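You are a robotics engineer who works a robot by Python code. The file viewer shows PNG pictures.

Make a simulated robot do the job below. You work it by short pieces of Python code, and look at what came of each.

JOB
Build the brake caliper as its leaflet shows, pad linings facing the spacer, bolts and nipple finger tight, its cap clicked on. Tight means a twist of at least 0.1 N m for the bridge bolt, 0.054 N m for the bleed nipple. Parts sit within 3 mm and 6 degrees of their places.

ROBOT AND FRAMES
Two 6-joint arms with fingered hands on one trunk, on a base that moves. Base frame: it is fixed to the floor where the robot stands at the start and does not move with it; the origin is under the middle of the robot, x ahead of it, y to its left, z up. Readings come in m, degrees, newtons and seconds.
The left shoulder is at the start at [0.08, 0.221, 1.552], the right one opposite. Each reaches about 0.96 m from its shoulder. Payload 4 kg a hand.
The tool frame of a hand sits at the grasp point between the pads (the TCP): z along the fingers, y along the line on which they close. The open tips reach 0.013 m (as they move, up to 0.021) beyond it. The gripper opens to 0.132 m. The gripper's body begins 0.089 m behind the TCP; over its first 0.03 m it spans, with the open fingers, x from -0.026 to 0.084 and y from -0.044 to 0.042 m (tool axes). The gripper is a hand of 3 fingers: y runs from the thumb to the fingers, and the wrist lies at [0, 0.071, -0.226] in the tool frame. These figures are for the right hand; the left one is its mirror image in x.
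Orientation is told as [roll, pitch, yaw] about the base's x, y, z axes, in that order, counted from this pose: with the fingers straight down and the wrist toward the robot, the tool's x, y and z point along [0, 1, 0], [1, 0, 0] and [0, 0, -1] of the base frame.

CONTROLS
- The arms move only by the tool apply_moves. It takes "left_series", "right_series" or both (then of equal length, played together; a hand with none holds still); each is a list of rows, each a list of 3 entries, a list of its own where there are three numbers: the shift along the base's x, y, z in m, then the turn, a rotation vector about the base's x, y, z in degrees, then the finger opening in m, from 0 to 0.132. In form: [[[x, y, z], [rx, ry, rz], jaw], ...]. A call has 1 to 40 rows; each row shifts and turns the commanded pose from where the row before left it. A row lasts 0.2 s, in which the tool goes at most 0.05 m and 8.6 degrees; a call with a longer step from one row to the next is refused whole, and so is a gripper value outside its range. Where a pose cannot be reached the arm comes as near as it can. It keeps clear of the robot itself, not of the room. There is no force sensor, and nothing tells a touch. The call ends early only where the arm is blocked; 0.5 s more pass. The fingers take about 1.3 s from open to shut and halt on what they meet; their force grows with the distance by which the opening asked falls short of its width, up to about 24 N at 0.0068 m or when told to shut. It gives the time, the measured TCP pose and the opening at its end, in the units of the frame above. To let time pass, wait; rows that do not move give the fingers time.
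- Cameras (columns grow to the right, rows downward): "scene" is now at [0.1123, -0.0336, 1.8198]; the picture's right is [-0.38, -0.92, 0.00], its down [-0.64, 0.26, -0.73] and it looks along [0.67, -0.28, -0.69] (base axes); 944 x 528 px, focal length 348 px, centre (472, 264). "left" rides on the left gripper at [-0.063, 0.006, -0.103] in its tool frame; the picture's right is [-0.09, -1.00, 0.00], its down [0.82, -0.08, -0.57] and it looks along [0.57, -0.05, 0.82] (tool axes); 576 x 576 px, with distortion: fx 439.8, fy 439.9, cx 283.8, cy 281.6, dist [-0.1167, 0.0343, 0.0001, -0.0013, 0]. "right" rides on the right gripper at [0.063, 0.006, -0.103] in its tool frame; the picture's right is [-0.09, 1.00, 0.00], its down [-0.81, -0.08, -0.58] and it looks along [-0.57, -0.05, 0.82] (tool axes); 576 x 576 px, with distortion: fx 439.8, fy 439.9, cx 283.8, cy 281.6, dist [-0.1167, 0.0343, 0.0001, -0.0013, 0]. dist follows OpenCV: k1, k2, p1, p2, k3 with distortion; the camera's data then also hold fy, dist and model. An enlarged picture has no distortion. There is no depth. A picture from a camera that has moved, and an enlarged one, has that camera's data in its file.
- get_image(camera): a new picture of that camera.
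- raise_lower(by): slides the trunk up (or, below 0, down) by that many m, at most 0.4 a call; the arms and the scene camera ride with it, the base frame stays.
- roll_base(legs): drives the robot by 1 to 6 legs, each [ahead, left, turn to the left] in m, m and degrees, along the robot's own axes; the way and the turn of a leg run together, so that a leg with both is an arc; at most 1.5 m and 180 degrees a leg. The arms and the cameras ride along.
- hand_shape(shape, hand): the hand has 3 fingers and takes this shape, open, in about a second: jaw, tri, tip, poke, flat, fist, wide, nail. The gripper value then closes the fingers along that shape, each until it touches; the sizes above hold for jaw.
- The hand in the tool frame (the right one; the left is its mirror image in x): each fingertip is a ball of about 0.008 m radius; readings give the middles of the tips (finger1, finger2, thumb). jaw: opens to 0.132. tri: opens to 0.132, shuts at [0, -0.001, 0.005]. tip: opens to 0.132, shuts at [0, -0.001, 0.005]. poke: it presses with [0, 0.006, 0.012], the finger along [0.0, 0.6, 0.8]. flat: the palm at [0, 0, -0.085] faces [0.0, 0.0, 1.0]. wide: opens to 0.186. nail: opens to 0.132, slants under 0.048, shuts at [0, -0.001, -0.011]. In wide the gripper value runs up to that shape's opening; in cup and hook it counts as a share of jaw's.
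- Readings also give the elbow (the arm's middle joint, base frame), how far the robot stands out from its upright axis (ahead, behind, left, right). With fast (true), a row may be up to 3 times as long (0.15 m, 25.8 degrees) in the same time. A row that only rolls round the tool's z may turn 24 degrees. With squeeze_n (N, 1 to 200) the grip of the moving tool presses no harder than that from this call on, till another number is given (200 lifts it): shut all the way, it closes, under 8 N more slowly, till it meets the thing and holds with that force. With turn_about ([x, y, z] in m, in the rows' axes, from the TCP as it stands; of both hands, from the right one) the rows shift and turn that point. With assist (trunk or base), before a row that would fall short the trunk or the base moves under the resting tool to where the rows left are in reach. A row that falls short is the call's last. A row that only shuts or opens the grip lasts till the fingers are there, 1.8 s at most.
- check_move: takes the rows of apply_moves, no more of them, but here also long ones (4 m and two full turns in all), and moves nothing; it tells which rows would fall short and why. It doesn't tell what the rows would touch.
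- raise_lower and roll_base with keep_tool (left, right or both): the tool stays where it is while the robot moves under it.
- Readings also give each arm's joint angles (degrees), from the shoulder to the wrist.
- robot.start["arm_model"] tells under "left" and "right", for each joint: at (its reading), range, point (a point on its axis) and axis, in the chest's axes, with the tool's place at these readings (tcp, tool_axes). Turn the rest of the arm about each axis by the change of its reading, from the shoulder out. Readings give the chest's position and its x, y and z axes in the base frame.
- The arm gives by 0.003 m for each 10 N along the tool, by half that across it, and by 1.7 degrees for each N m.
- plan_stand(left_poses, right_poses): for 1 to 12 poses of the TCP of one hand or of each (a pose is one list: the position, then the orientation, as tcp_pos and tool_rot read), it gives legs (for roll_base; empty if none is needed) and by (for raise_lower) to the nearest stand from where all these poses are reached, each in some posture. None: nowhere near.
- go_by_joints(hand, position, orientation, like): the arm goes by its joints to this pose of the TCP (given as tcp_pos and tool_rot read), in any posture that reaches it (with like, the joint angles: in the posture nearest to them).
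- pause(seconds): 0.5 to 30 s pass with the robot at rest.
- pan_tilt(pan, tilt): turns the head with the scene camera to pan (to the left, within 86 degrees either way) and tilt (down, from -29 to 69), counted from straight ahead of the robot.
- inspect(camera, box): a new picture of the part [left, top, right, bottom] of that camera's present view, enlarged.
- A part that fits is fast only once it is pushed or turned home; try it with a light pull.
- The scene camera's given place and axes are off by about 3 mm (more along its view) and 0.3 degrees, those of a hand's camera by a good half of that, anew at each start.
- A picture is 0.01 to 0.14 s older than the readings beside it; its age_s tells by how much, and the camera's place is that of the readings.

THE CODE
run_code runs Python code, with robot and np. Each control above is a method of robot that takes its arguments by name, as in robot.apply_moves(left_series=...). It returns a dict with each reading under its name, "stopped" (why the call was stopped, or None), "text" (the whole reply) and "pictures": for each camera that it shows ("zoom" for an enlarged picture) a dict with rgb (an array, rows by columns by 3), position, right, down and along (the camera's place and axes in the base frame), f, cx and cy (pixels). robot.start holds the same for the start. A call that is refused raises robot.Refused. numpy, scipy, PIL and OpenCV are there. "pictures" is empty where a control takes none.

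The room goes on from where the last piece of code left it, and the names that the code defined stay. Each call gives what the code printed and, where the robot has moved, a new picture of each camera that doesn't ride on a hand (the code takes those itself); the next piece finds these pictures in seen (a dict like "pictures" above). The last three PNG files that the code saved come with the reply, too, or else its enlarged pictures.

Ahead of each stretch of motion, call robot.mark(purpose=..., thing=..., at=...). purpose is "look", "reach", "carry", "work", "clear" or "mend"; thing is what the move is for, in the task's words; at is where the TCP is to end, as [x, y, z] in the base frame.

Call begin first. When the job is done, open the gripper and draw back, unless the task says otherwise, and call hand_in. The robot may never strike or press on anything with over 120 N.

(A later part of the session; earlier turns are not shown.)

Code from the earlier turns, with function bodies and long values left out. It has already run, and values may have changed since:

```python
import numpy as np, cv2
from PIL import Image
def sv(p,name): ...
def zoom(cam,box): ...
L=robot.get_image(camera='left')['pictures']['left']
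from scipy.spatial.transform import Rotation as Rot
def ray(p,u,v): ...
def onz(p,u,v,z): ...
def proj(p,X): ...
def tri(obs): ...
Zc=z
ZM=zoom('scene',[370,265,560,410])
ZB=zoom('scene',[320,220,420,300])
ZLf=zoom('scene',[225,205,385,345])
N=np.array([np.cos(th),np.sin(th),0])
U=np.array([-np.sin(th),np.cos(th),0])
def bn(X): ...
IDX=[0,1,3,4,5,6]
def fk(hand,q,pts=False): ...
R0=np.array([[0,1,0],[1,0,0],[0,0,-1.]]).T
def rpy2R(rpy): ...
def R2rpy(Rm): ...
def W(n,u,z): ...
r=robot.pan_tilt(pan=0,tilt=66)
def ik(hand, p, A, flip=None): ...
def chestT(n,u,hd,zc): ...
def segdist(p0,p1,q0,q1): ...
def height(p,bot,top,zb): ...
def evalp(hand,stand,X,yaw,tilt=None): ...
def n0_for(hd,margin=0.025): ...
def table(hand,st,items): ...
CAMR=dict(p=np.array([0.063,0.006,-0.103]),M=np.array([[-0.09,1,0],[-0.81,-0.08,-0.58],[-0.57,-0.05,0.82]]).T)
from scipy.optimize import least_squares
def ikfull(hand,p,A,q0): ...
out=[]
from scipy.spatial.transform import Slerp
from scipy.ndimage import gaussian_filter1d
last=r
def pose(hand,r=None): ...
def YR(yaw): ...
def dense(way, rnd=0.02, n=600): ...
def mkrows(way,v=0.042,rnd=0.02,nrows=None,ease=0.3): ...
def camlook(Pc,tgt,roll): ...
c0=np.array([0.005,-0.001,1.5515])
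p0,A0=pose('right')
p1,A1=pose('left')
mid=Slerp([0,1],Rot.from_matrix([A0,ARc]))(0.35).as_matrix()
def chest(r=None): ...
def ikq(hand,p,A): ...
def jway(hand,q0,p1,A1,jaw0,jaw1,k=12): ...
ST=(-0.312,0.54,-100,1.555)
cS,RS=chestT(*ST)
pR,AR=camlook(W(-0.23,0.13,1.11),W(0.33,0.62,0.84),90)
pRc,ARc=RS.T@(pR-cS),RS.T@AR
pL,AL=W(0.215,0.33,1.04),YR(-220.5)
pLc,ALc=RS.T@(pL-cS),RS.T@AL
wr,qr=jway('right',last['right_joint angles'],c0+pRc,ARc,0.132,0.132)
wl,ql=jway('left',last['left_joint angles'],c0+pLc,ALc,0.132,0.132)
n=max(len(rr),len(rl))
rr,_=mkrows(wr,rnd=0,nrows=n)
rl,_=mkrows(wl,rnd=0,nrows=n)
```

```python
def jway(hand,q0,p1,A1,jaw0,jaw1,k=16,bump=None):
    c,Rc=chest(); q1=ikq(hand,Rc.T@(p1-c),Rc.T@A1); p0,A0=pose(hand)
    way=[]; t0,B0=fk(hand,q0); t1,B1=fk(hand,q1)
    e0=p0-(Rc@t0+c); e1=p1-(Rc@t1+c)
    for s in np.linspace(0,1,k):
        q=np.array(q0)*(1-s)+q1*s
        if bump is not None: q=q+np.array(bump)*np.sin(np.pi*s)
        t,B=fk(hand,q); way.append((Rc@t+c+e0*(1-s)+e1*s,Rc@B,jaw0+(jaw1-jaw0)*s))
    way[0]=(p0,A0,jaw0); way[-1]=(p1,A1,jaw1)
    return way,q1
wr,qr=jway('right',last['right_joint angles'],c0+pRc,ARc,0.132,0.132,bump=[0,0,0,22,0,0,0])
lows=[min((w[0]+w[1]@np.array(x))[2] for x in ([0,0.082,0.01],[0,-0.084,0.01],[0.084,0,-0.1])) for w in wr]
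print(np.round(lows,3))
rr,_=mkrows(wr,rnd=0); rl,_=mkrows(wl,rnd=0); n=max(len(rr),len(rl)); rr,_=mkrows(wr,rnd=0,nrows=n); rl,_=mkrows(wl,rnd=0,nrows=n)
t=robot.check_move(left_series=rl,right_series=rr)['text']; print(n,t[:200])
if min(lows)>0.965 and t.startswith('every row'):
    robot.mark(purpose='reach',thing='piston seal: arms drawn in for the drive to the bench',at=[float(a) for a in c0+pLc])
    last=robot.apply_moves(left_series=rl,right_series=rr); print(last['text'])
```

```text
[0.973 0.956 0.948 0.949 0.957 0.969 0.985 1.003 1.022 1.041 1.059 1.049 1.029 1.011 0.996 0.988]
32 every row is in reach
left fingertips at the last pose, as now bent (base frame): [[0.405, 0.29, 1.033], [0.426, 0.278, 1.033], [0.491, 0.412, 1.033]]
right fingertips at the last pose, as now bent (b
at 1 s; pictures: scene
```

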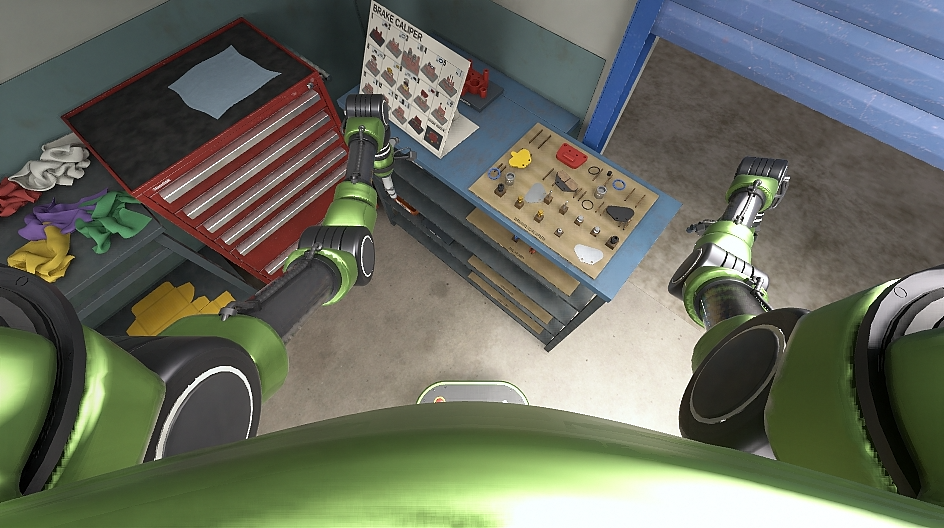

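```python
wr,qr=jway('right',last['right_joint angles'],c0+pRc,ARc,0.132,0.132,bump=[0,0,0,28,0,0,0])
lows=[min((w[0]+w[1]@np.array(x))[2] for x in ([0,0.082,0.01],[0,-0.084,0.01],[0.084,0,-0.1])) for w in wr]
print(min(lows))
rr,_=mkrows(wr,rnd=0); rl,_=mkrows(wl,rnd=0); n=max(len(rr),len(rl)); rr,_=mkrows(wr,rnd=0,nrows=n); rl,_=mkrows(wl,rnd=0,nrows=n)
t=robot.check_move(left_series=rl,right_series=rr)['text']; print(n,t[:100])
if min(lows)>0.955 and t.startswith('every row'):
    robot.mark(purpose='reach',thing='piston seal: arms drawn in for the drive to the bench',at=[float(a) for a in c0+pLc])
    last=robot.apply_moves(left_series=rl,right_series=rr); print(last['text'])
    print(c0+pLc,c0+pRc)
```

```text
0.960365459059184
33 every row is in reach
left fingertips at the last pose, as now bent (base frame): [[0.405, 0.29, 1.0
time: 9.2
left_tcp_pos: [0.4532, 0.347, 1.0367]
left_tool_rot: [-0.1, -0.3, -120.6]
left_opening: 0.1315
left_shape: jaw
left_fingertips: [[-0.0119, 0.0734, 0.0057], [0.0122, 0.0744, 0.0051], [-0.0002, -0.0752, 0.0036]]
left_joint angles: [11.1, -4.1, 0.0, 115.4, -28.9, -83.3, -135.4]
left_elbow: [0.0921, 0.2221, 1.1777]
right_tcp_pos: [0.3852, -0.0249, 1.0676]
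right_tool_rot: [45.7, 66.5, -68.4]
right_opening: 0.1318
right_shape: jaw
right_fingertips: [[0.0128, 0.0743, 0.005], [-0.0113, 0.074, 0.0052], [-0.0003, -0.0761, 0.0036]]
right_joint angles: [6.4, -21.4, 0.0, 96.8, 113.5, -88.2, 55.5]
right_elbow: [-0.0205, -0.2108, 1.1883]
left joints allow a turn about the tool's z of: [30.0, -50.0]
right joints allow a turn about the tool's z of: [90.0, -240.0]
trunk travel left (down, up): [-0.804, 0.036]
robot x, y, heading: [0.002, 0.0035, -0.1]
stands out: [0.505, 0.29, 0.427, 0.302]
chest position: [0.0017, 0.0003, 1.552]
chest axes: [[1.0, 0.0, -0.0011], [0.0, 1.0, -0.0002], [0.0011, 0.0002, 1.0]]
head pan, tilt: [0.0, 66.1]
[0.4534 0.3465 1.0365] [ 0.3863 -0.0254  1.0658]
at 9 s; pictures: scene
```

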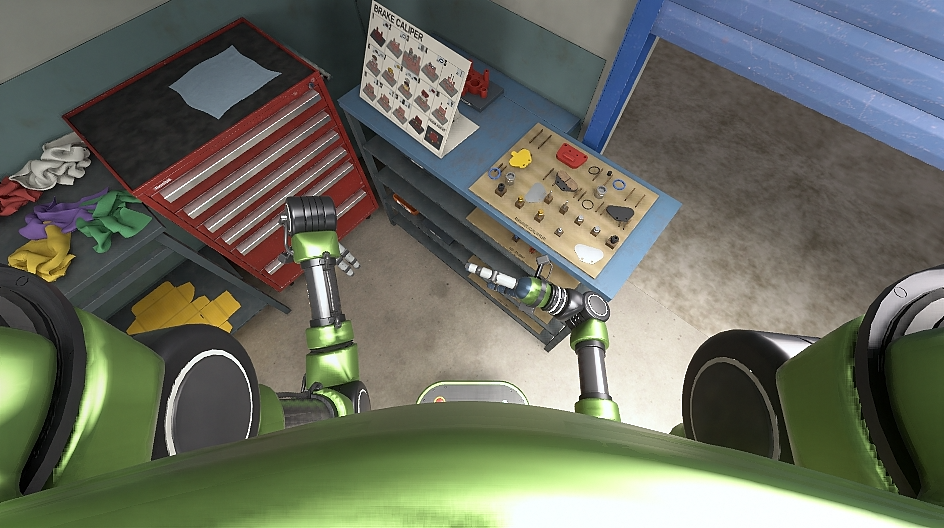

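```python
tg=W(ST[0]-0.04,ST[1],0)[:2]; x,y,hd=last['robot x, y, heading']
d=tg-np.array([x,y]); a=np.radians(-100-hd); b=-np.radians(hd)-a/2
v=np.array([[np.cos(b),-np.sin(b)],[np.sin(b),np.cos(b)]])@d*(a/2)/np.sin(a/2)
print(tg,v)
robot.mark(purpose='reach',thing='piston seal: stand at the bench',at=[float(q) for q in pL])
last=robot.roll_base(legs=[[float(v[0]),float(v[1]),float(np.degrees(a))]]); print(last['text'])
print(bn(np.array([*last['robot x, y, heading'][:2],0])))
```

```text
[0.4749 0.253 ] [0.128  0.5954]
time: 14.1
left_tcp_pos: [0.7327, -0.2595, 1.0366]
left_tool_rot: [-0.1, -0.2, 138.9]
left_opening: 0.1315
left_shape: jaw
left_fingertips: [[-0.0119, 0.0734, 0.0057], [0.0122, 0.0744, 0.0051], [-0.0002, -0.0752, 0.0036]]
left_joint angles: [11.0, -4.1, 0.0, 115.5, -28.9, -83.3, -135.4]
left_elbow: [0.6786, 0.1197, 1.1763]
right_tcp_pos: [0.3806, -0.1237, 1.0673]
right_tool_rot: [45.7, 66.7, -168.8]
right_opening: 0.1318
right_shape: jaw
right_fingertips: [[0.0128, 0.0743, 0.005], [-0.0113, 0.074, 0.0052], [-0.0003, -0.0761, 0.0036]]
right_joint angles: [6.4, -21.5, 0.0, 96.8, 113.5, -88.3, 55.4]
right_elbow: [0.275, 0.3106, 1.1884]
trunk travel left (down, up): [-0.804, 0.036]
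robot x, y, heading: [0.4782, 0.2457, -100.5]
stands out: [0.505, 0.29, 0.426, 0.302]
chest position: [0.4773, 0.247, 1.5514]
chest axes: [[-0.184, -0.9829, -0.001], [0.9829, -0.184, 0.0004], [-0.0005, -0.0009, 1.0]]
head pan, tilt: [0.0, 66.1]
cut short: leg 1
[-0.3447  0.5366  0.    ]
at 14 s; pictures: scene
```

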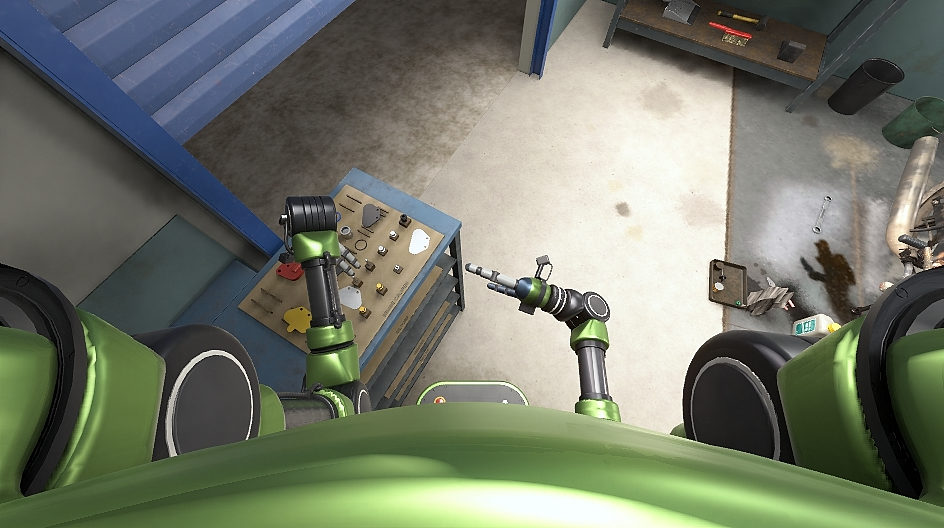

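```python
print('stopped:',last['stopped'],[k for k in last if k not in robot.start])
def img(cam): return robot.get_image(camera=cam)['pictures'][cam]
L1=img('left'); R1=img('right'); S2=img('scene')
Image.fromarray(np.hstack([L1['rgb'],R1['rgb']])).save('a.png')
ZS2=zoom('scene',[230,160,480,420]); sv(ZS2,'b.png')
ZS3=zoom('scene',[330,165,470,290]); sv(ZS3,'c.png')
```

```text
stopped: None ['cut short']
at 14 s; pictures: a.png, b.png, c.png
```

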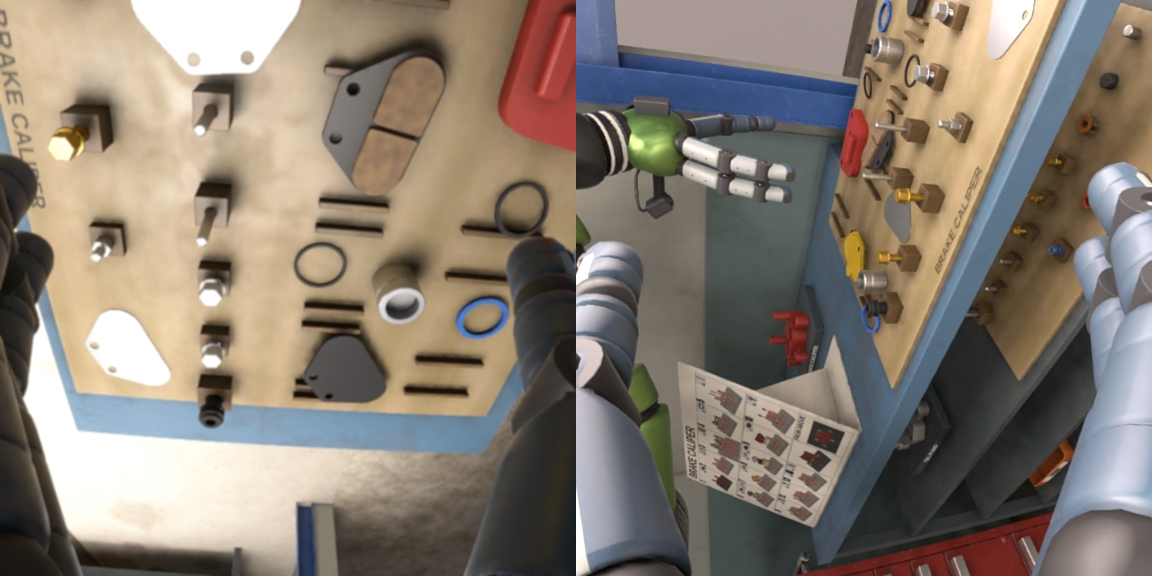

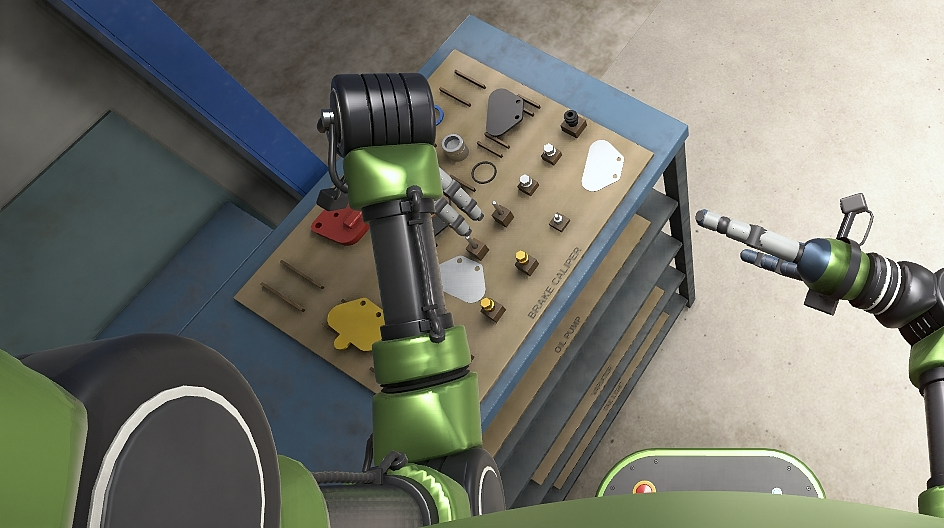

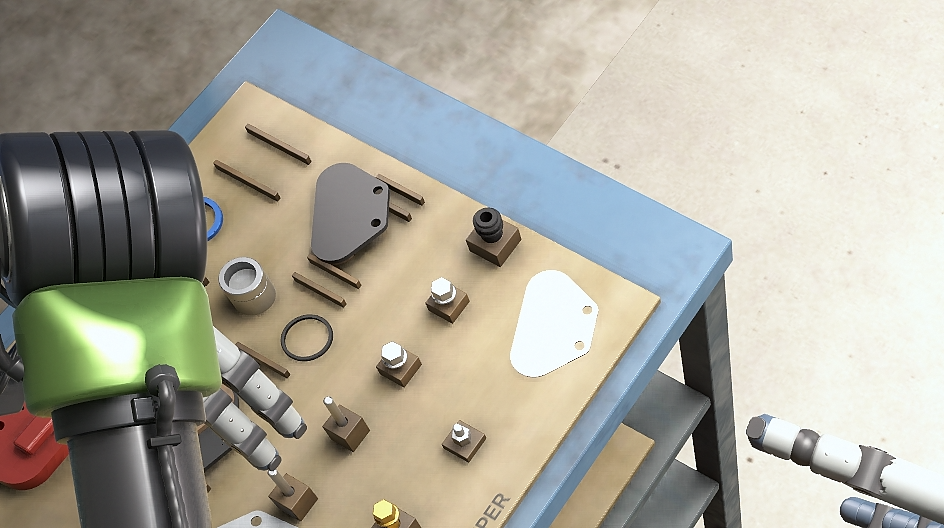

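```python
ZR1=zoom('right',[170,285,266,381]); ZR2=zoom('right',[80,300,340,560])
Image.fromarray(np.hstack([ZR1['rgb'],ZR2['rgb']])).save('a.png')
ZL1=zoom('left',[270,170,510,410]); ZL2=zoom('left',[60,220,260,420])
Image.fromarray(np.hstack([ZL1['rgb'],ZL2['rgb']])).save('b.png')
def T(*o):
    X,e=tri(o); return bn(X).round(4),np.round(np.array(e)*1000,1)
print('mat fr',T((ZM,707,502),(ZS3,660,298)))
print('mat br',T((ZM,782,146),(ZS3,245,82)))
print('bench fr',T((Zc,521,183),(ZS3,731,241)))
print('seal2',T((ZM,581,248),(ZS3,306,337),(L1,320,264)))
print('seal2',T((ZM,581,248),(L1,320,264)))
```

```text
mat fr (array([0.0165, 0.0695, 0.8808]), array([2.3, 2.3]))
mat br (array([0.3845, 0.0686, 0.8803]), array([1.1, 1.1]))
bench fr (array([-0.0011,  0.0004,  0.8712]), array([1.4, 1.4]))
seal2 (array([0.2096, 0.22  , 0.8849]), array([0.2, 0.7, 0.5]))
seal2 (array([0.2098, 0.2198, 0.8852]), array([0.1, 0.1]))
at 14 s; pictures: a.png, b.png
```

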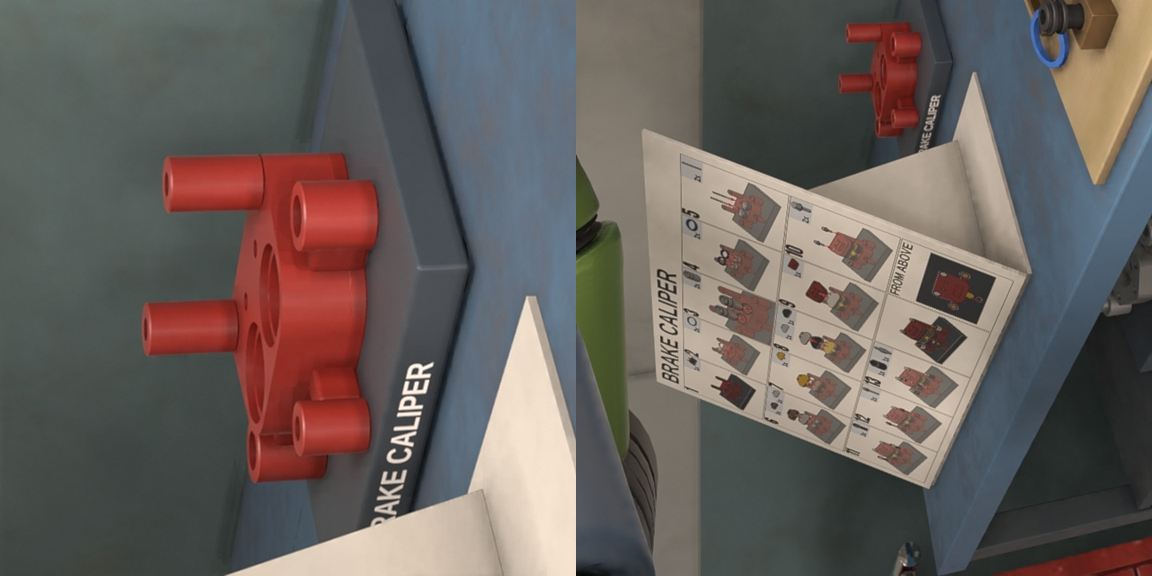

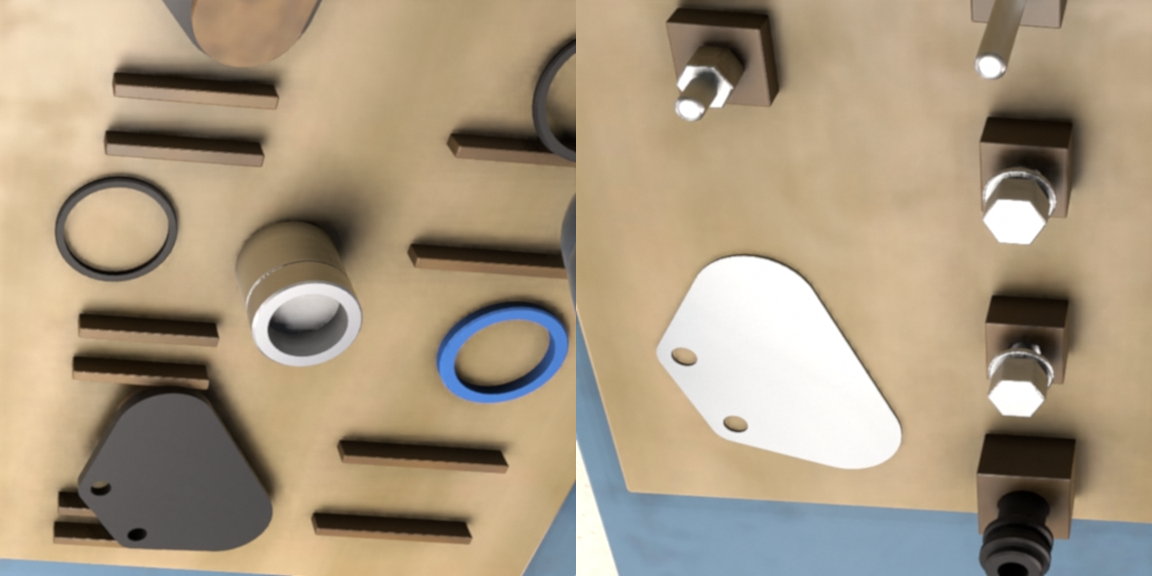

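```python
print('leaf top R',T((ZLf,639,154),(ZR2,642-576,130)))
print('leaf top L',T((ZLf,235,44),(ZR2,656-576,379)))
print('leaf bot R',T((ZLf,610,492),(ZR2,1030-576,273)))
print('foot back',T((ZLf,731,337),(ZR2,974-576,72)))
print('strut',T((ZLf,650,321),(ZR2,958-576,141)))
print('postR',T((ZB,452,171),(ZR1,167,185)))
print('postL',T((ZB,337,145),(ZR1,147,329)))
print('earR',T((ZB,465,272),(ZR1,298,216)))
print('nip',T((ZB,331,299),(ZR1,298,429)))
print('boreR',T((ZB,400,251),(ZR1,270,296)))
print('pinR',T((ZB,418,217),(ZR1,255,248)))
print('pinL',T((ZB,376,207),(ZR1,246,301)))
print('plate',T((ZB,473,388),(ZR1,418,268)))
```

```text
leaf top R (array([0.1963, 0.6784, 1.1448]), array([0.2, 0.2]))
leaf top L (array([0.2165, 1.0932, 1.1457]), array([1.1, 1.1]))
leaf bot R (array([0.0503, 0.6855, 0.8844]), array([1., 1.]))
foot back (array([0.2358, 0.6748, 0.8865]), array([0.4, 0.4]))
strut (array([0.2301, 0.7589, 0.8864]), array([0.5, 0.5]))
postR (array([0.3849, 0.7714, 0.9664]), array([0.6, 0.6]))
postL (array([0.3856, 0.8468, 0.9659]), array([0.1, 0.1]))
earR (array([0.3454, 0.7485, 0.9292]), array([0.5, 0.5]))
nip (array([0.3042, 0.8101, 0.9273]), array([0.4, 0.4]))
boreR (array([0.3463, 0.7895, 0.9333]), array([0.1, 0.1]))
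pinR (array([0.3746, 0.7946, 0.934 ]), array([0.1, 0.1]))
pinL (array([0.375 , 0.8226, 0.9337]), array([0.1, 0.1]))
plate (array([0.2859, 0.7141, 0.9044]), array([0.2, 0.2]))
at 14 s; pictures: none, as the robot has not moved
```

```python
LT0,LT1,LB0=W(0.196,0.678,1.145),W(0.2165,1.093,1.145),W(0.050,0.6855,0.884)
yaws=list(range(-220,111,15))
items=[('boreL',W(0.346,0.829,0.939)),('boreR',W(0.346,0.789,0.939)),('pad',W(0.355,0.809,0.94)),('up',W(0.355,0.809,0.99)),('earL',W(0.345,0.87,0.943)),('earR',W(0.345,0.748,0.943)),('nip',W(0.304,0.81,0.935)),('postL',W(0.385,0.847,0.98)),('postR',W(0.385,0.771,0.98)),
 ('seal1',W(0.334,0.276,0.89)),('boot2',W(0.339,0.185,0.89)),('pad2',W(0.248,0.128,0.89)),('shim2',W(0.066,0.126,0.89))]
for st in [(-0.3447,0.5366,-100.5,1.5514),(-0.3447,0.5366,-100.5,1.575)]:
    table('left',st,items)
```

```text
(-0.3447, 0.5366, -100.5, 1.5514)
        -220 -205 -190 -175 -160 -145 -130 -115 -100  -85  -70  -55  -40  -25  -10    5   20   35   50   65   80   95  110
  boreL  -19  -20  -20  -20  -19  -18  -15   -9   -2    6   16   27   37    .    .    .   28   17    6   -2   -8  -13  -16
  boreR  -20  -21  -21  -21  -21  -19  -17  -12   -7    0    8    .    .    .    .    .    .    5   -2   -9  -14  -17  -19
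    pad  -18  -19  -19  -20  -19  -17  -13   -8   -1    8   19   29   39    .    .    .   27   16    6   -2   -8  -13  -16
     up   15   14   13   11   10    9   10   12   16   22    .    .    .    .    .    .    .    .   26   22   19   17   16
   earL  -14  -15  -15  -15  -15  -13   -9   -3    4   15   29   44   60    .    .    .   53   35   20    8    0   -6  -10
   earR  -19  -19  -19  -18  -11   -4    0    2    3    4    .    .    .    .    .    .    .   -1   -7  -12  -15  -17  -17
    nip  -23  -23  -24  -24  -24  -24  -23  -22  -19  -14   -9    .    .    .    .    .    .    .  -14  -18  -20  -21  -22
  postL   10    9    8    7    8   10   14   21   32   45   61   80    .    .    .    .   86   66   49   36   27   20   15
  postR    5    4    4    3    5    8   13   17   23   30    .    .    .    .    .    .    .   34   25   18   13    9    7
  seal1  227  234  242  251  261    .    .    .    .    .    .    .    .    .    .  207  196  192  192  195  199  205  212
  boot2  277  298    .    .    .    .    .    .    .    .    .    .    .    .    .    .    .    .  241  238  241  246  254
   pad2  309  328    .    .    .    .    .    .    .    .    .    .    .    .    .    .  277  268  264  264  267  274  282
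  shim2  308  322  335  348  360  368  372  372  365  352  337  321  306  292  281  273  267  264  264  266  269  275  284
(-0.3447, 0.5366, -100.5, 1.575)
        -220 -205 -190 -175 -160 -145 -130 -115 -100  -85  -70  -55  -40  -25  -10    5   20   35   50   65   80   95  110
  boreL  -13  -13  -13  -12  -10   -7   -3    3   13   24   37   52   66    .    .    .   51   35   21    9    1   -5   -9
  boreR  -14  -15  -15  -14  -12  -10   -6    0    7   16   27   37   45   50   48   42   32   21   10    2   -4   -9  -12
    pad  -12  -12  -12  -11   -9   -6   -1    5   15   26   40   54   68    .    .   66   50   35   21   10    1   -4   -8
     up   22   21   21   20   20   20   22   26   31   38   47    .    .    .    .    .    .   47   40   33   29   26   24
   earL   -7   -8   -8   -7   -5   -2    2   10   21   35   52    .    .    .    .    .    .    .   38   22   10    2   -2
   earR  -13  -13  -13  -11   -5    0    6    9   13   17   22    .    .    .    .    .   20   12    4   -1   -6   -9  -11
    nip  -20  -20  -20  -20  -19  -18  -15  -12   -7   -2    4   10    .    .    .    .    .    1   -4  -10  -14  -17  -19
  postL   20   18   18   18   20   23   29   38   51   67   88    .    .    .    .    .    .    .   69   53   40   32   26
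  postR   14   14   13   14   16   20   25   32   39   49   60   72    .    .    .    .   64   52   41   32   25   20   17
  seal1  235  243  251  263    .    .    .    .    .    .    .    .    .    .    .    .  209  199  197  200  205  211  219
  boot2    .    .    .    .    .    .    .    .    .    .    .    .    .    .    .    .    .    .    .  255  253  257  266
   pad2  325    .    .    .    .    .    .    .    .    .    .    .    .    .    .    .    .  283  275  275  278  284  294
  shim2  319  334  349  364  378  392    .    .    .    .  358  336  318  303  291  283  277  274  274  276  280  286  295
at 14 s; pictures: none, as the robot has not moved
```

```python
LOG=[]
def mount(p,r,hand):
    t,A=pose(hand,r); M=np.array([p['right'],p['down'],p['along']]).T
    return A.T@(p['position']-t),A.T@M
print(mount(L,robot.start,'left')); print(mount(L1,last,'left'))
robot.mark(purpose='reach',thing='piston seal',at=[float(q) for q in W(0.21,0.22,0.89)])
last=robot.hand_shape(shape='nail',hand='left')
def brief(r=None,hand='left'):
    r=r or last; p,A=pose(hand,r)
    print('t',r['time'],'stopped',r['stopped'],'| tcp',bn(p),'rot',r[hand+'_tool_rot'],'open',r[hand+'_opening'],'tips',r[hand+'_fingertips'],'q',r[hand+'_joint angles'],'chest z',r['chest position'][2],{k:r[k] for k in r if k not in robot.start and 'allow' not in k})
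brief()
L2=img('left'); sv(L2,'a.png')
```

```text
(array([-0.063 ,  0.0062, -0.1014]), array([[-0.094 ,  0.8145,  0.5724],
       [-0.9956, -0.0766, -0.0542],
       [-0.0002, -0.575 ,  0.8182]]))
(array([-0.063 ,  0.0052, -0.1039]), array([[-0.0931,  0.8153,  0.5715],
       [-0.9957, -0.0769, -0.0524],
       [ 0.0012, -0.574 ,  0.8189]]))
t 14.9 stopped None | tcp [0.1785 0.3189 1.0379] rot [-0.1, -0.2, 138.9] open 0.1315 tips [[-0.0119, 0.0734, 0.0057], [0.0122, 0.0744, 0.0051], [-0.0002, -0.0752, 0.0036]] q [11.0, -4.1, 0.0, 115.5, -28.9, -83.3, -135.4] chest z 1.551 {}
at 15 s; pictures: scene, a.png
```

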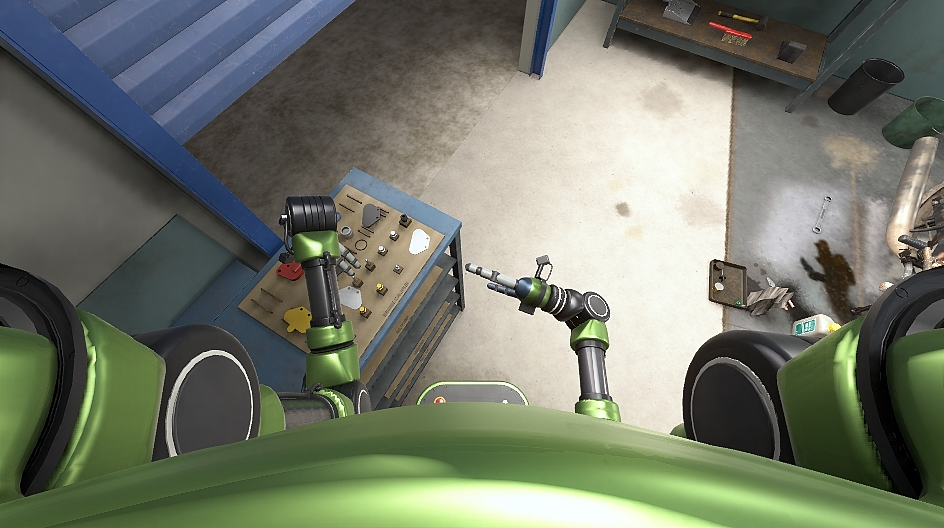

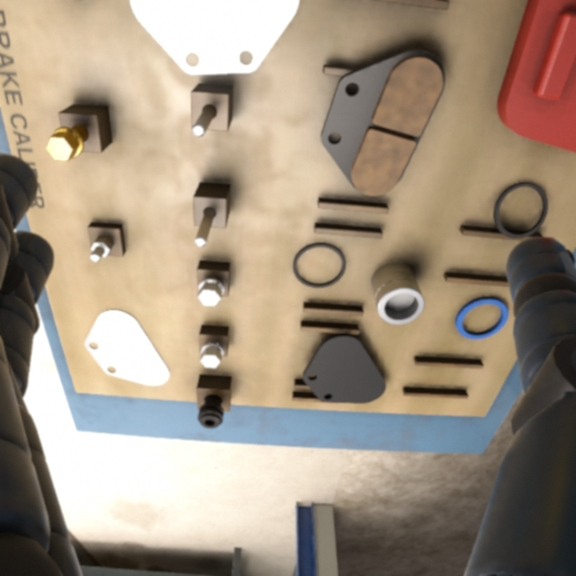

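```python
for p in (L1,L2): print(p['position'],p['right'],p['along'])
print(mount(L2,last,'left'))
r=robot.get_image(camera='left'); print(r['pictures']['left']['position'], r['text'])
R2=img('right'); print(R1['position'],R2['position'],R1['along'],R2['along'],last['right_tcp_pos'])
S3=img('scene'); print(S2['position'],S3['position'],S2['along'],S3['along'])
print(np.abs(L1['rgb'].astype(float)-L2['rgb']).mean())
print(cv2.phaseCorrelate(cv2.cvtColor(L1['rgb'],cv2.COLOR_RGB2GRAY).astype(float),cv2.cvtColor(L2['rgb'],cv2.COLOR_RGB2GRAY).astype(float)))
```

```text
[ 0.7703 -0.209   1.1406] [ 0.8115 -0.5844 -0.0045] [-0.3374 -0.4622 -0.8201]
[ 0.7715 -0.2082  1.1404] [ 0.8111 -0.5849 -0.0031] [-0.3372 -0.4633 -0.8196]
(array([-0.0631,  0.0064, -0.1024]), array([[-0.0924,  0.815 ,  0.5722],
       [-0.9957, -0.0756, -0.0533],
       [-0.0002, -0.5746,  0.8184]]))
[ 0.7715 -0.2082  1.1404] taken
[ 0.2684 -0.1161  1.1069] [ 0.2693 -0.117   1.108 ] [ 0.9403 -0.0054 -0.3402] [ 0.9406 -0.0035 -0.3394] [0.3815, -0.1244, 1.0675]
[0.4589 0.1602 1.7915] [0.4599 0.1597 1.7915] [-0.074  -0.3977 -0.9145] [-0.0745 -0.3974 -0.9146]
3.4945455166538064
((-0.8058038834228682, 0.2300435086892776), 0.9863176103592094)
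at 15 s; pictures: none, as the robot has not moved
```

```python
CMD={'p':None,'A':None,'j':0.1315}
CMD['p'],CMD['A']=(np.array([0.7327,-0.2595,1.0366])+pose('left')[0])/2,pose('left')[1]
def F(x): return [float(a) for a in x]
def run(way,v=0.042,rnd=0.02,check=True,ease=0.3,nrows=None,tail=0,**kw):
    global last
    w=[(CMD['p'],CMD['A'],CMD['j'])]+list(way)
    rows,ps=mkrows(w,v=v,rnd=rnd,ease=ease,nrows=nrows)
    rows+= [[[0,0,0],[0,0,0],rows[-1][2]]]*tail
    if check:
        t=robot.check_move(left_series=rows)['text']
        if not t.startswith('every row'):
            print('NOT RUN:',t[:600]); return False
    last=robot.apply_moves(left_series=rows,**kw)
    CMD['p'],CMD['A'],CMD['j']=np.array(w[-1][0],float),w[-1][1],w[-1][2]
    p,A=pose('left'); brief(); print('   err mm (n,u,z)',np.round((bn(p)-bn(CMD['p']))*1000,1),'rows',len(rows))
    return last['stopped'] is None
def snap(tag,box=None):
    p=img('left') if box is None else zoom('left',box)
    p['tcp'],p['A']=pose('left'); p['cmd']=CMD['p'].copy(); p['cmdA']=CMD['A'].copy(); p['tag']=tag; p['tips']=np.array(last['left_fingertips']); LOG.append(p); return p
robot.mark(purpose='reach',thing='piston seal',at=F(W(0.21,0.22,0.888)))
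run([(W(0.21,0.22,0.93),YR(-220.5),0.044)])
P1=snap('seal2 hover'); P1z=snap('z',[140,120,430,410])
Image.fromarray(np.hstack([P1['rgb'],P1z['rgb']])).save('a.png')
Rz=zoom('right',[150,0,400,250]); sv(Rz,'b.png')
```

```text
t 16.5 stopped None | tcp [0.2099 0.2193 0.9301] rot [0.1, -0.1, 139.4] open 0.0568 tips [[-0.0122, 0.0328, -0.0045], [0.0117, 0.0334, -0.005], [-0.0005, -0.0346, -0.0061]] q [5.7, 9.1, 0.0, 82.2, -33.9, -68.9, -119.5] chest z 1.551 {}
   err mm (n,u,z) [-0.1 -0.7  0.1] rows 5
at 17 s; pictures: scene, a.png, b.png
```

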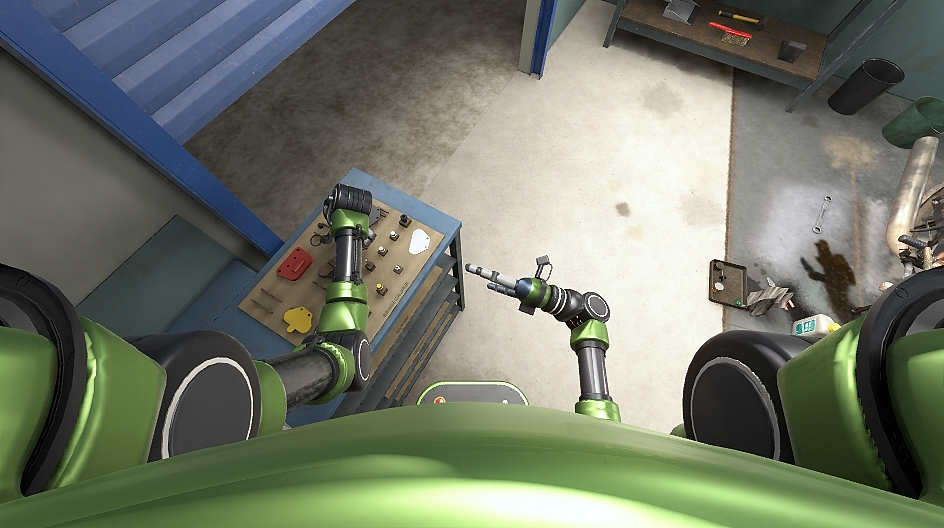

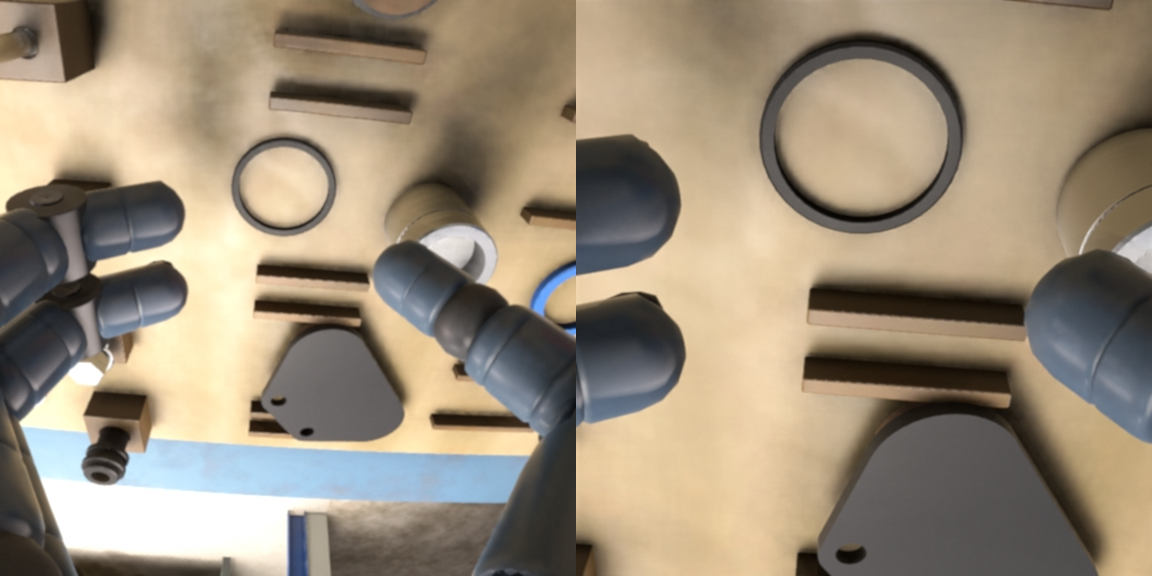

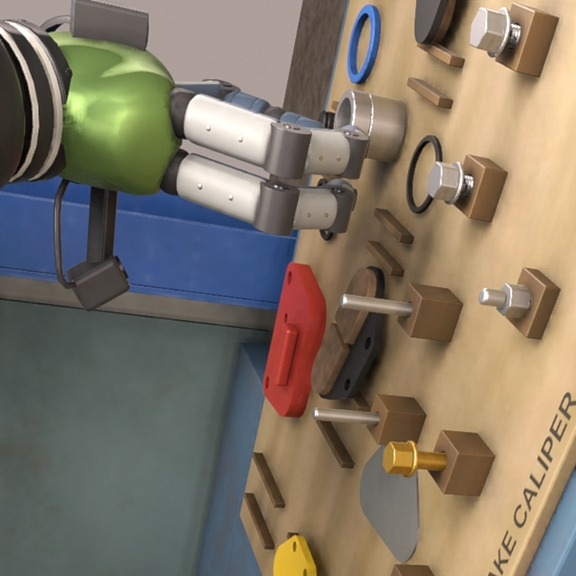

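```python
CP=np.array([-0.063,0.006,-0.1026]); CM=Rot.from_matrix([mount(L,robot.start,'left')[1],[[-0.0931,0.8153,0.5715],[-0.9957,-0.0769,-0.0524],[0.0012,-0.574,0.8189]],[[-0.0924,0.815,0.5722],[-0.9957,-0.0756,-0.0533],[-0.0002,-0.5746,0.8184]]]).mean().as_matrix()
def toolcam(p):
    q={k:p[k] for k in p if k in ('f','fy','cx','cy','dist','rgb')}; q.update(position=CP,right=CM[:,0],down=CM[:,1],along=CM[:,2]); return q
def ortho(p,org,ex,ey,w,h,res,grid=0.01):
    nx,ny=int(w/res),int(h/res); gx,gy=np.meshgrid(np.arange(nx)*res,np.arange(ny)*res)
    X=np.array(org)+gx[...,None]*np.array(ex)+gy[...,None]*np.array(ey)
    uv=proj(p,X.reshape(-1,3)).reshape(ny,nx,2).astype(np.float32)
    o=cv2.remap(np.ascontiguousarray(p['rgb']),uv[...,0],uv[...,1],cv2.INTER_CUBIC)
    if grid:
        ov=o.copy()
        for g in np.arange(0,w,grid): cv2.line(ov,(int(round(g/res)),0),(int(round(g/res)),ny),(0,255,0),1)
        for g in np.arange(0,h,grid): cv2.line(ov,(0,int(round(g/res))),(nx,int(round(g/res))),(0,255,0),1)
        o=cv2.addWeighted(o,0.75,ov,0.25,0)
    return o
print(robot.check_move(left_series=[[[0,0,0],[0,0,0],0.044]])['text'])
P1=snap('seal2 hover')
a=ortho(toolcam(P1),[-0.012,0.08,-0.06],[0,-1,0],[0,0,1],0.08,0.08,0.00015); b=ortho(toolcam(P1),[0,0,-0.06],[0,-1,0],[0,0,1],0.08,0.08,0.00015)
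Image.fromarray(np.hstack([a,b])).save('a.png'); sv(P1,'b.png')
sv(zoom('scene',[300,170,420,280]),'c.png')
```

```text
every row is in reach
left fingertips at the last pose, as now bent (base frame): [[0.681, -0.328, 0.941], [0.666, -0.347, 0.941], [0.716, -0.374, 0.943]]
at 17 s; pictures: scene, a.png, b.png, c.png
```

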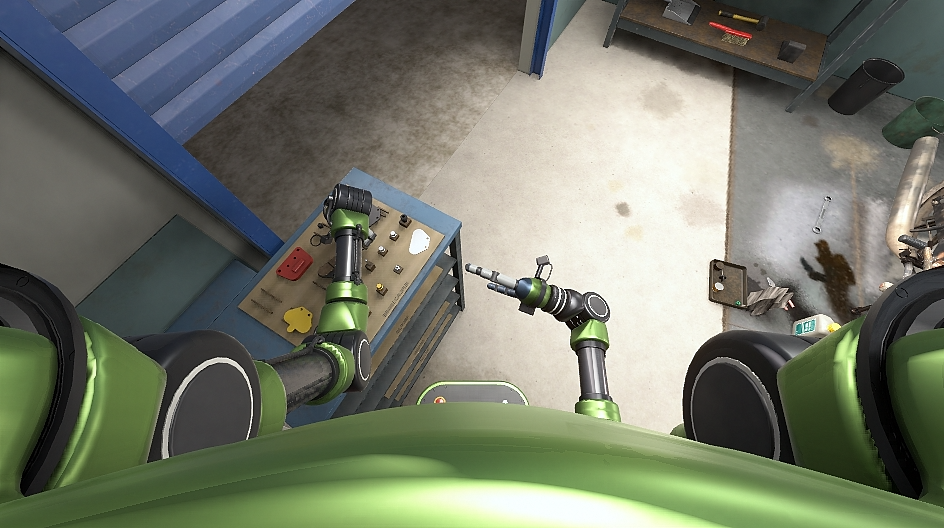

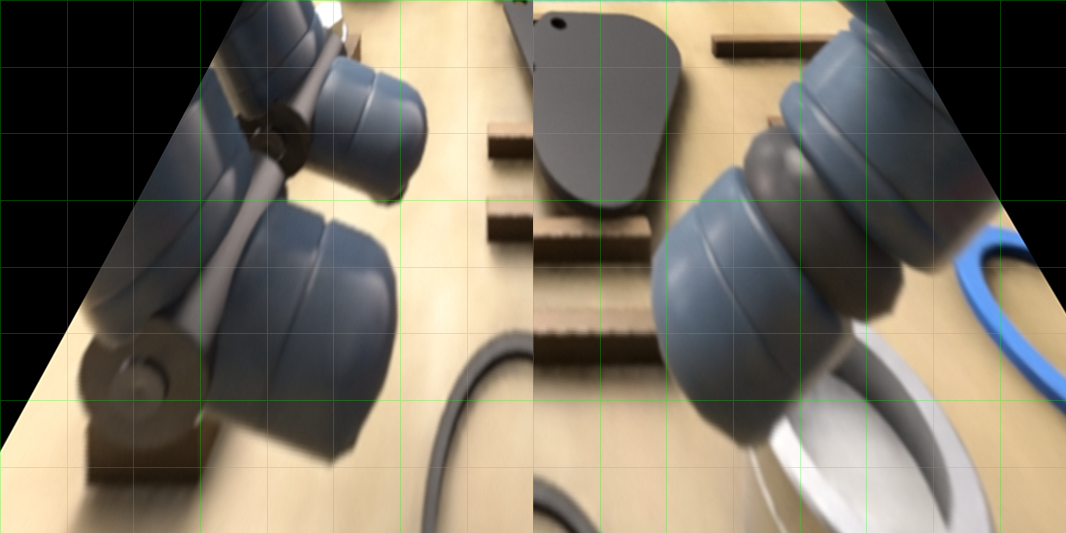

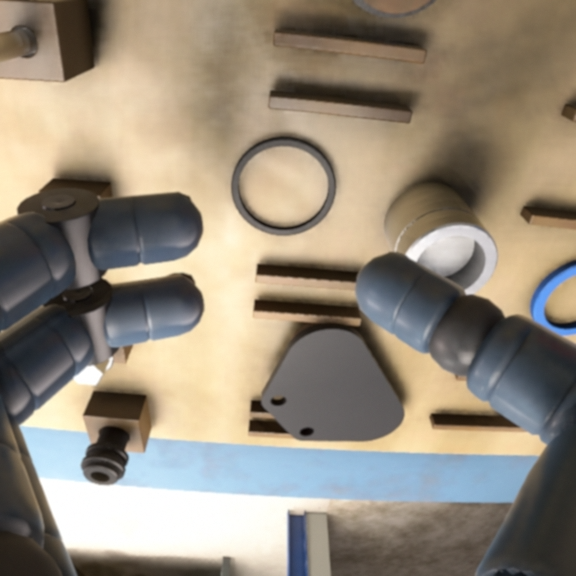

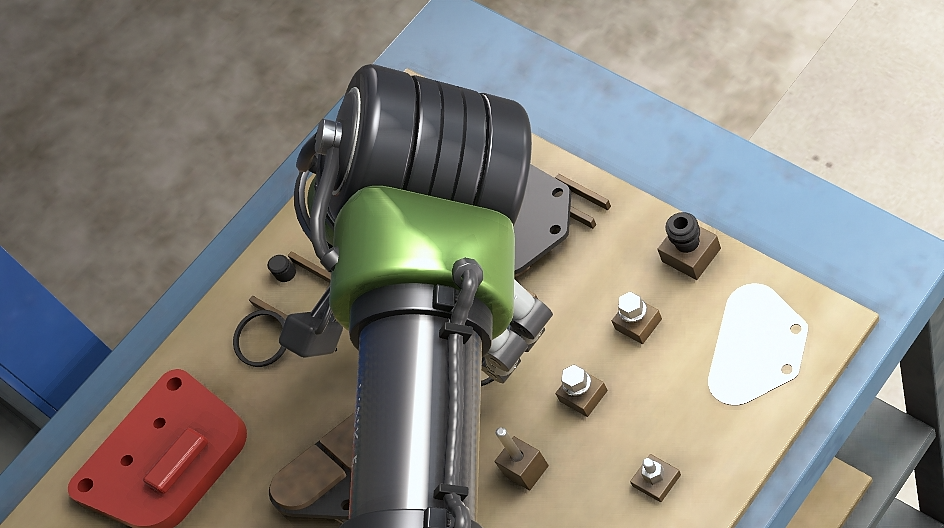

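```python
from scipy.ndimage import map_coordinates
def circ(c,r,nrm=(0,0,1),a0=0,a1=360,n=72,ref=None):
    nrm=np.array(nrm,float); nrm/=np.linalg.norm(nrm); ref=N if ref is None else np.array(ref,float)
    e1=ref-nrm*(ref@nrm); e1/=np.linalg.norm(e1); e2=np.cross(nrm,e1)
    t=np.radians(np.linspace(a0,a1,n,endpoint=(a1-a0)<360)); return np.array(c)+r*(np.cos(t)[:,None]*e1+np.sin(t)[:,None]*e2)
def edges(p,X,rng,sig=1.0,pol=0,chan=None):
    uv=proj(p,X); tg=np.gradient(uv,axis=0); tg/=np.linalg.norm(tg,axis=1)[:,None]+1e-12; nr=np.stack([tg[:,1],-tg[:,0]],1)
    s=np.arange(-rng-3,rng+3.01,0.25); S=uv[:,None]+s[None,:,None]*nr[:,None]
    im=p['rgb'].astype(float)
    if chan is not None: im=(im@np.array(chan,float))[...,None]
    g=0
    for c in range(im.shape[2]):
        v=sum(map_coordinates(im[...,c],[(S+k*tg[:,None])[...,1]-0.5*0,(S+k*tg[:,None])[...,0]-0.5*0],order=1,mode='nearest') for k in (-1.5,0,1.5))/3
        d=gaussian_filter1d(v,sig*4,axis=1,order=1)*4; g=g+(d*d if pol==0 else np.maximum(0,pol*d)**2)
    g=np.sqrt(g); gw=g*np.exp(-0.5*(s/(rng*1.0))**2)*(np.abs(s)<=rng); k=gw.argmax(1)
    for i in range(len(k)):
        while 0<k[i]<len(s)-1 and max(g[i,k[i]-1],g[i,k[i]+1])>g[i,k[i]]: k[i]+=1 if g[i,k[i]+1]>g[i,k[i]-1] else -1
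    st=g[np.arange(len(k)),k]; H,Wd=im.shape[:2]
    ok=(uv[:,0]>2)&(uv[:,0]<Wd-3)&(uv[:,1]>2)&(uv[:,1]<H-3)&(np.abs(s[k])<rng+1)
    return uv+s[k][:,None]*nr,nr,st*ok
def fit(model,x0,rngs=(8,4,2.5,2),minst=3,prior=None,sig=1.0,verbose=True):
    # model(x)-> list of (pic, X3d[, pol, chan])
    x=np.array(x0,float)
    for rg in rngs:
        E=[edges(m[0],m[1],rg,sig,*m[2:]) for m in model(x)]
        def f(x):
            o=[((proj(m[0],m[1])-e[0])*e[1]).sum(1)*(e[2]>minst) for m,e in zip(model(x),E)]
            if prior is not None: o.append(prior(x))
            return np.concatenate(o)
        s=least_squares(f,x,loss='soft_l1' if rg>3 else 'cauchy',f_scale=0.7,x_scale='jac'); x=s.x
    if verbose: print('  fit med px %.2f, inliers %d/%d'%(np.median(np.abs(s.fun[s.fun!=0])),((np.abs(s.fun)<1)&(s.fun!=0)).sum(),len(s.fun)))
    return x
def draw(p,curves,box=None,scale=1,col=(0,255,0)):
    im=np.ascontiguousarray(p['rgb']).copy()
    if box is None: box=[0,0,im.shape[1],im.shape[0]]
    im=im[box[1]:box[3],box[0]:box[2]]; im=cv2.resize(im,None,fx=scale,fy=scale,interpolation=cv2.INTER_CUBIC)
    for X in curves:
        for q in np.atleast_2d(proj(p,X)):
            q=(q-box[:2]+0.5)*scale-0.5
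            if np.all(np.abs(q)<1e4): cv2.circle(im,(int(round(q[0])),int(round(q[1]))),1,col,-1)
    return im
def save(name,*ims):
    h=max(i.shape[0] for i in ims); Image.fromarray(np.hstack([np.pad(i,((0,h-i.shape[0]),(0,0),(0,0))) for i in ims])).save(name)
def arc(p,c,r,near=True,half=80,nrm=(0,0,1),n=30):
    d=np.array(p['position'])-c
    return circ(c,r,nrm,-half,half,n,ref=d if near else -d)
def ringm(p,c,ro,ri,h,nrm=(0,0,1)):
    nrm=np.array(nrm,float)/np.linalg.norm(nrm); b=c-h*nrm
    return [(p,arc(p,c,ro,False,nrm=nrm)),(p,arc(p,b,ro,True,nrm=nrm)),(p,arc(p,c,ri,True,nrm=nrm)),(p,arc(p,b,ri,False,nrm=nrm))]
m=lambda x: ringm(P1z,W(*x[:3]),*x[3:6])+ringm(ZL1,W(x[0]+x[6],x[1]+x[7],x[2]),*x[3:6])
X0=onz(P1z,285,134,0.885); print(bn(X0))
x=fit(m,[*bn(X0),0.019,0.0165,0.002,0,0],prior=lambda x:x[6:8]*1000)
print(x)
save('a.png',draw(P1z,[a[1] for a in m(x)[:4]],[160,10,410,260],2),draw(ZL1,[a[1] for a in m(x)[4:]],[35,145,200,310],3))
save('b.png',ortho(L2,W(0.36,0.36,0.883),-U,-N,0.28,0.28,0.0004))
```

```text
[0.2104 0.2198 0.885 ]
  fit med px 0.68, inliers 123/242
[ 0.2109  0.2205  0.8851  0.0186  0.0157 -0.0019 -0.0011  0.0003]
at 17 s; pictures: a.png, b.png
```

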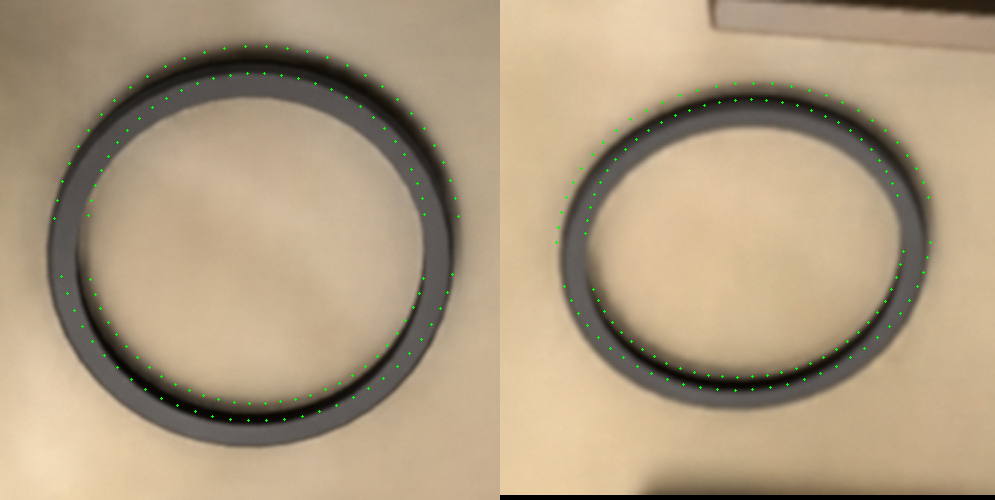

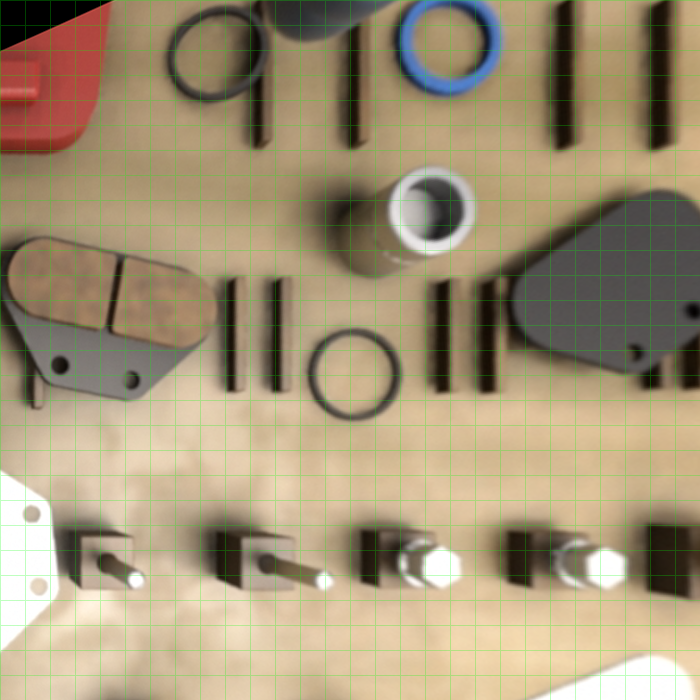

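```python
def onplane(p,u,v,org,nrm):
    o,d=ray(p,u,v); nrm=np.array(nrm,float); return o+d*((np.array(org)-o)@nrm)/(d@nrm)
TC=toolcam(P1)
for xx in (-0.020,-0.022):
    print('DIP',xx,onplane(TC,59,203,[xx,0,0],[1,0,0]),onplane(TC,19,208,[xx,0,0],[1,0,0]),onplane(TC,98,199,[xx,0,0],[1,0,0]))
print('DIP2',onplane(TC,78,295,[0.003,0,0],[1,0,0]))
def ringt(p,c,ro,ri,nrm=(0,0,1)):
    return [(p,arc(p,c,ro,False,nrm=nrm,half=75)),(p,arc(p,c,ri,True,nrm=nrm,half=75))]
m=lambda x: ringt(P1z,W(*x[:3]),*x[3:5])+ringt(ZL1,W(x[0]+x[5],x[1]+x[6],x[2]),*x[3:5])
x=fit(m,[0.2105,0.2197,0.885,0.018,0.0156,0,0],prior=lambda x:x[5:7]*3000,rngs=(4,2.5,2)); print(x)
Pz=snap('z',[0,150,230,380]); Pz2=snap('z',[330,170,560,400])
save('a.png',Pz['rgb'],Pz2['rgb'])
Rz=zoom('right',[215,35,345,165]); Rz2=zoom('right',[300,40,410,150]); save('b.png',Rz['rgb'],Rz2['rgb'])
for nm,(u,v),z in [('railL in front top',(270,109),0.887),('railL in back',(410,123),0.887),('railR in front bot',(258,265),0.882),('railR in back bot',(367,273),0.882)]:
    print(nm,bn(onz(P1,u,v,z)))
```

```text
DIP -0.02 [-0.02    0.0504 -0.0182] [-0.02    0.0575 -0.0217] [-0.02    0.043  -0.0149]
DIP -0.022 [-0.022   0.0483 -0.0221] [-0.022   0.0551 -0.0254] [-0.022   0.0413 -0.019 ]
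DIP2 [ 0.003   0.0493 -0.0203]
  fit med px 0.19, inliers 101/122
[ 0.211   0.2136  0.876   0.0173  0.0174  0.0007 -0.0005]
railL in front top [0.2036 0.2466 0.887 ]
railL in back [0.2503 0.2468 0.887 ]
railR in front bot [0.2032 0.1825 0.882 ]
railR in back bot [0.2489 0.1827 0.882 ]
at 17 s; pictures: a.png, b.png
```

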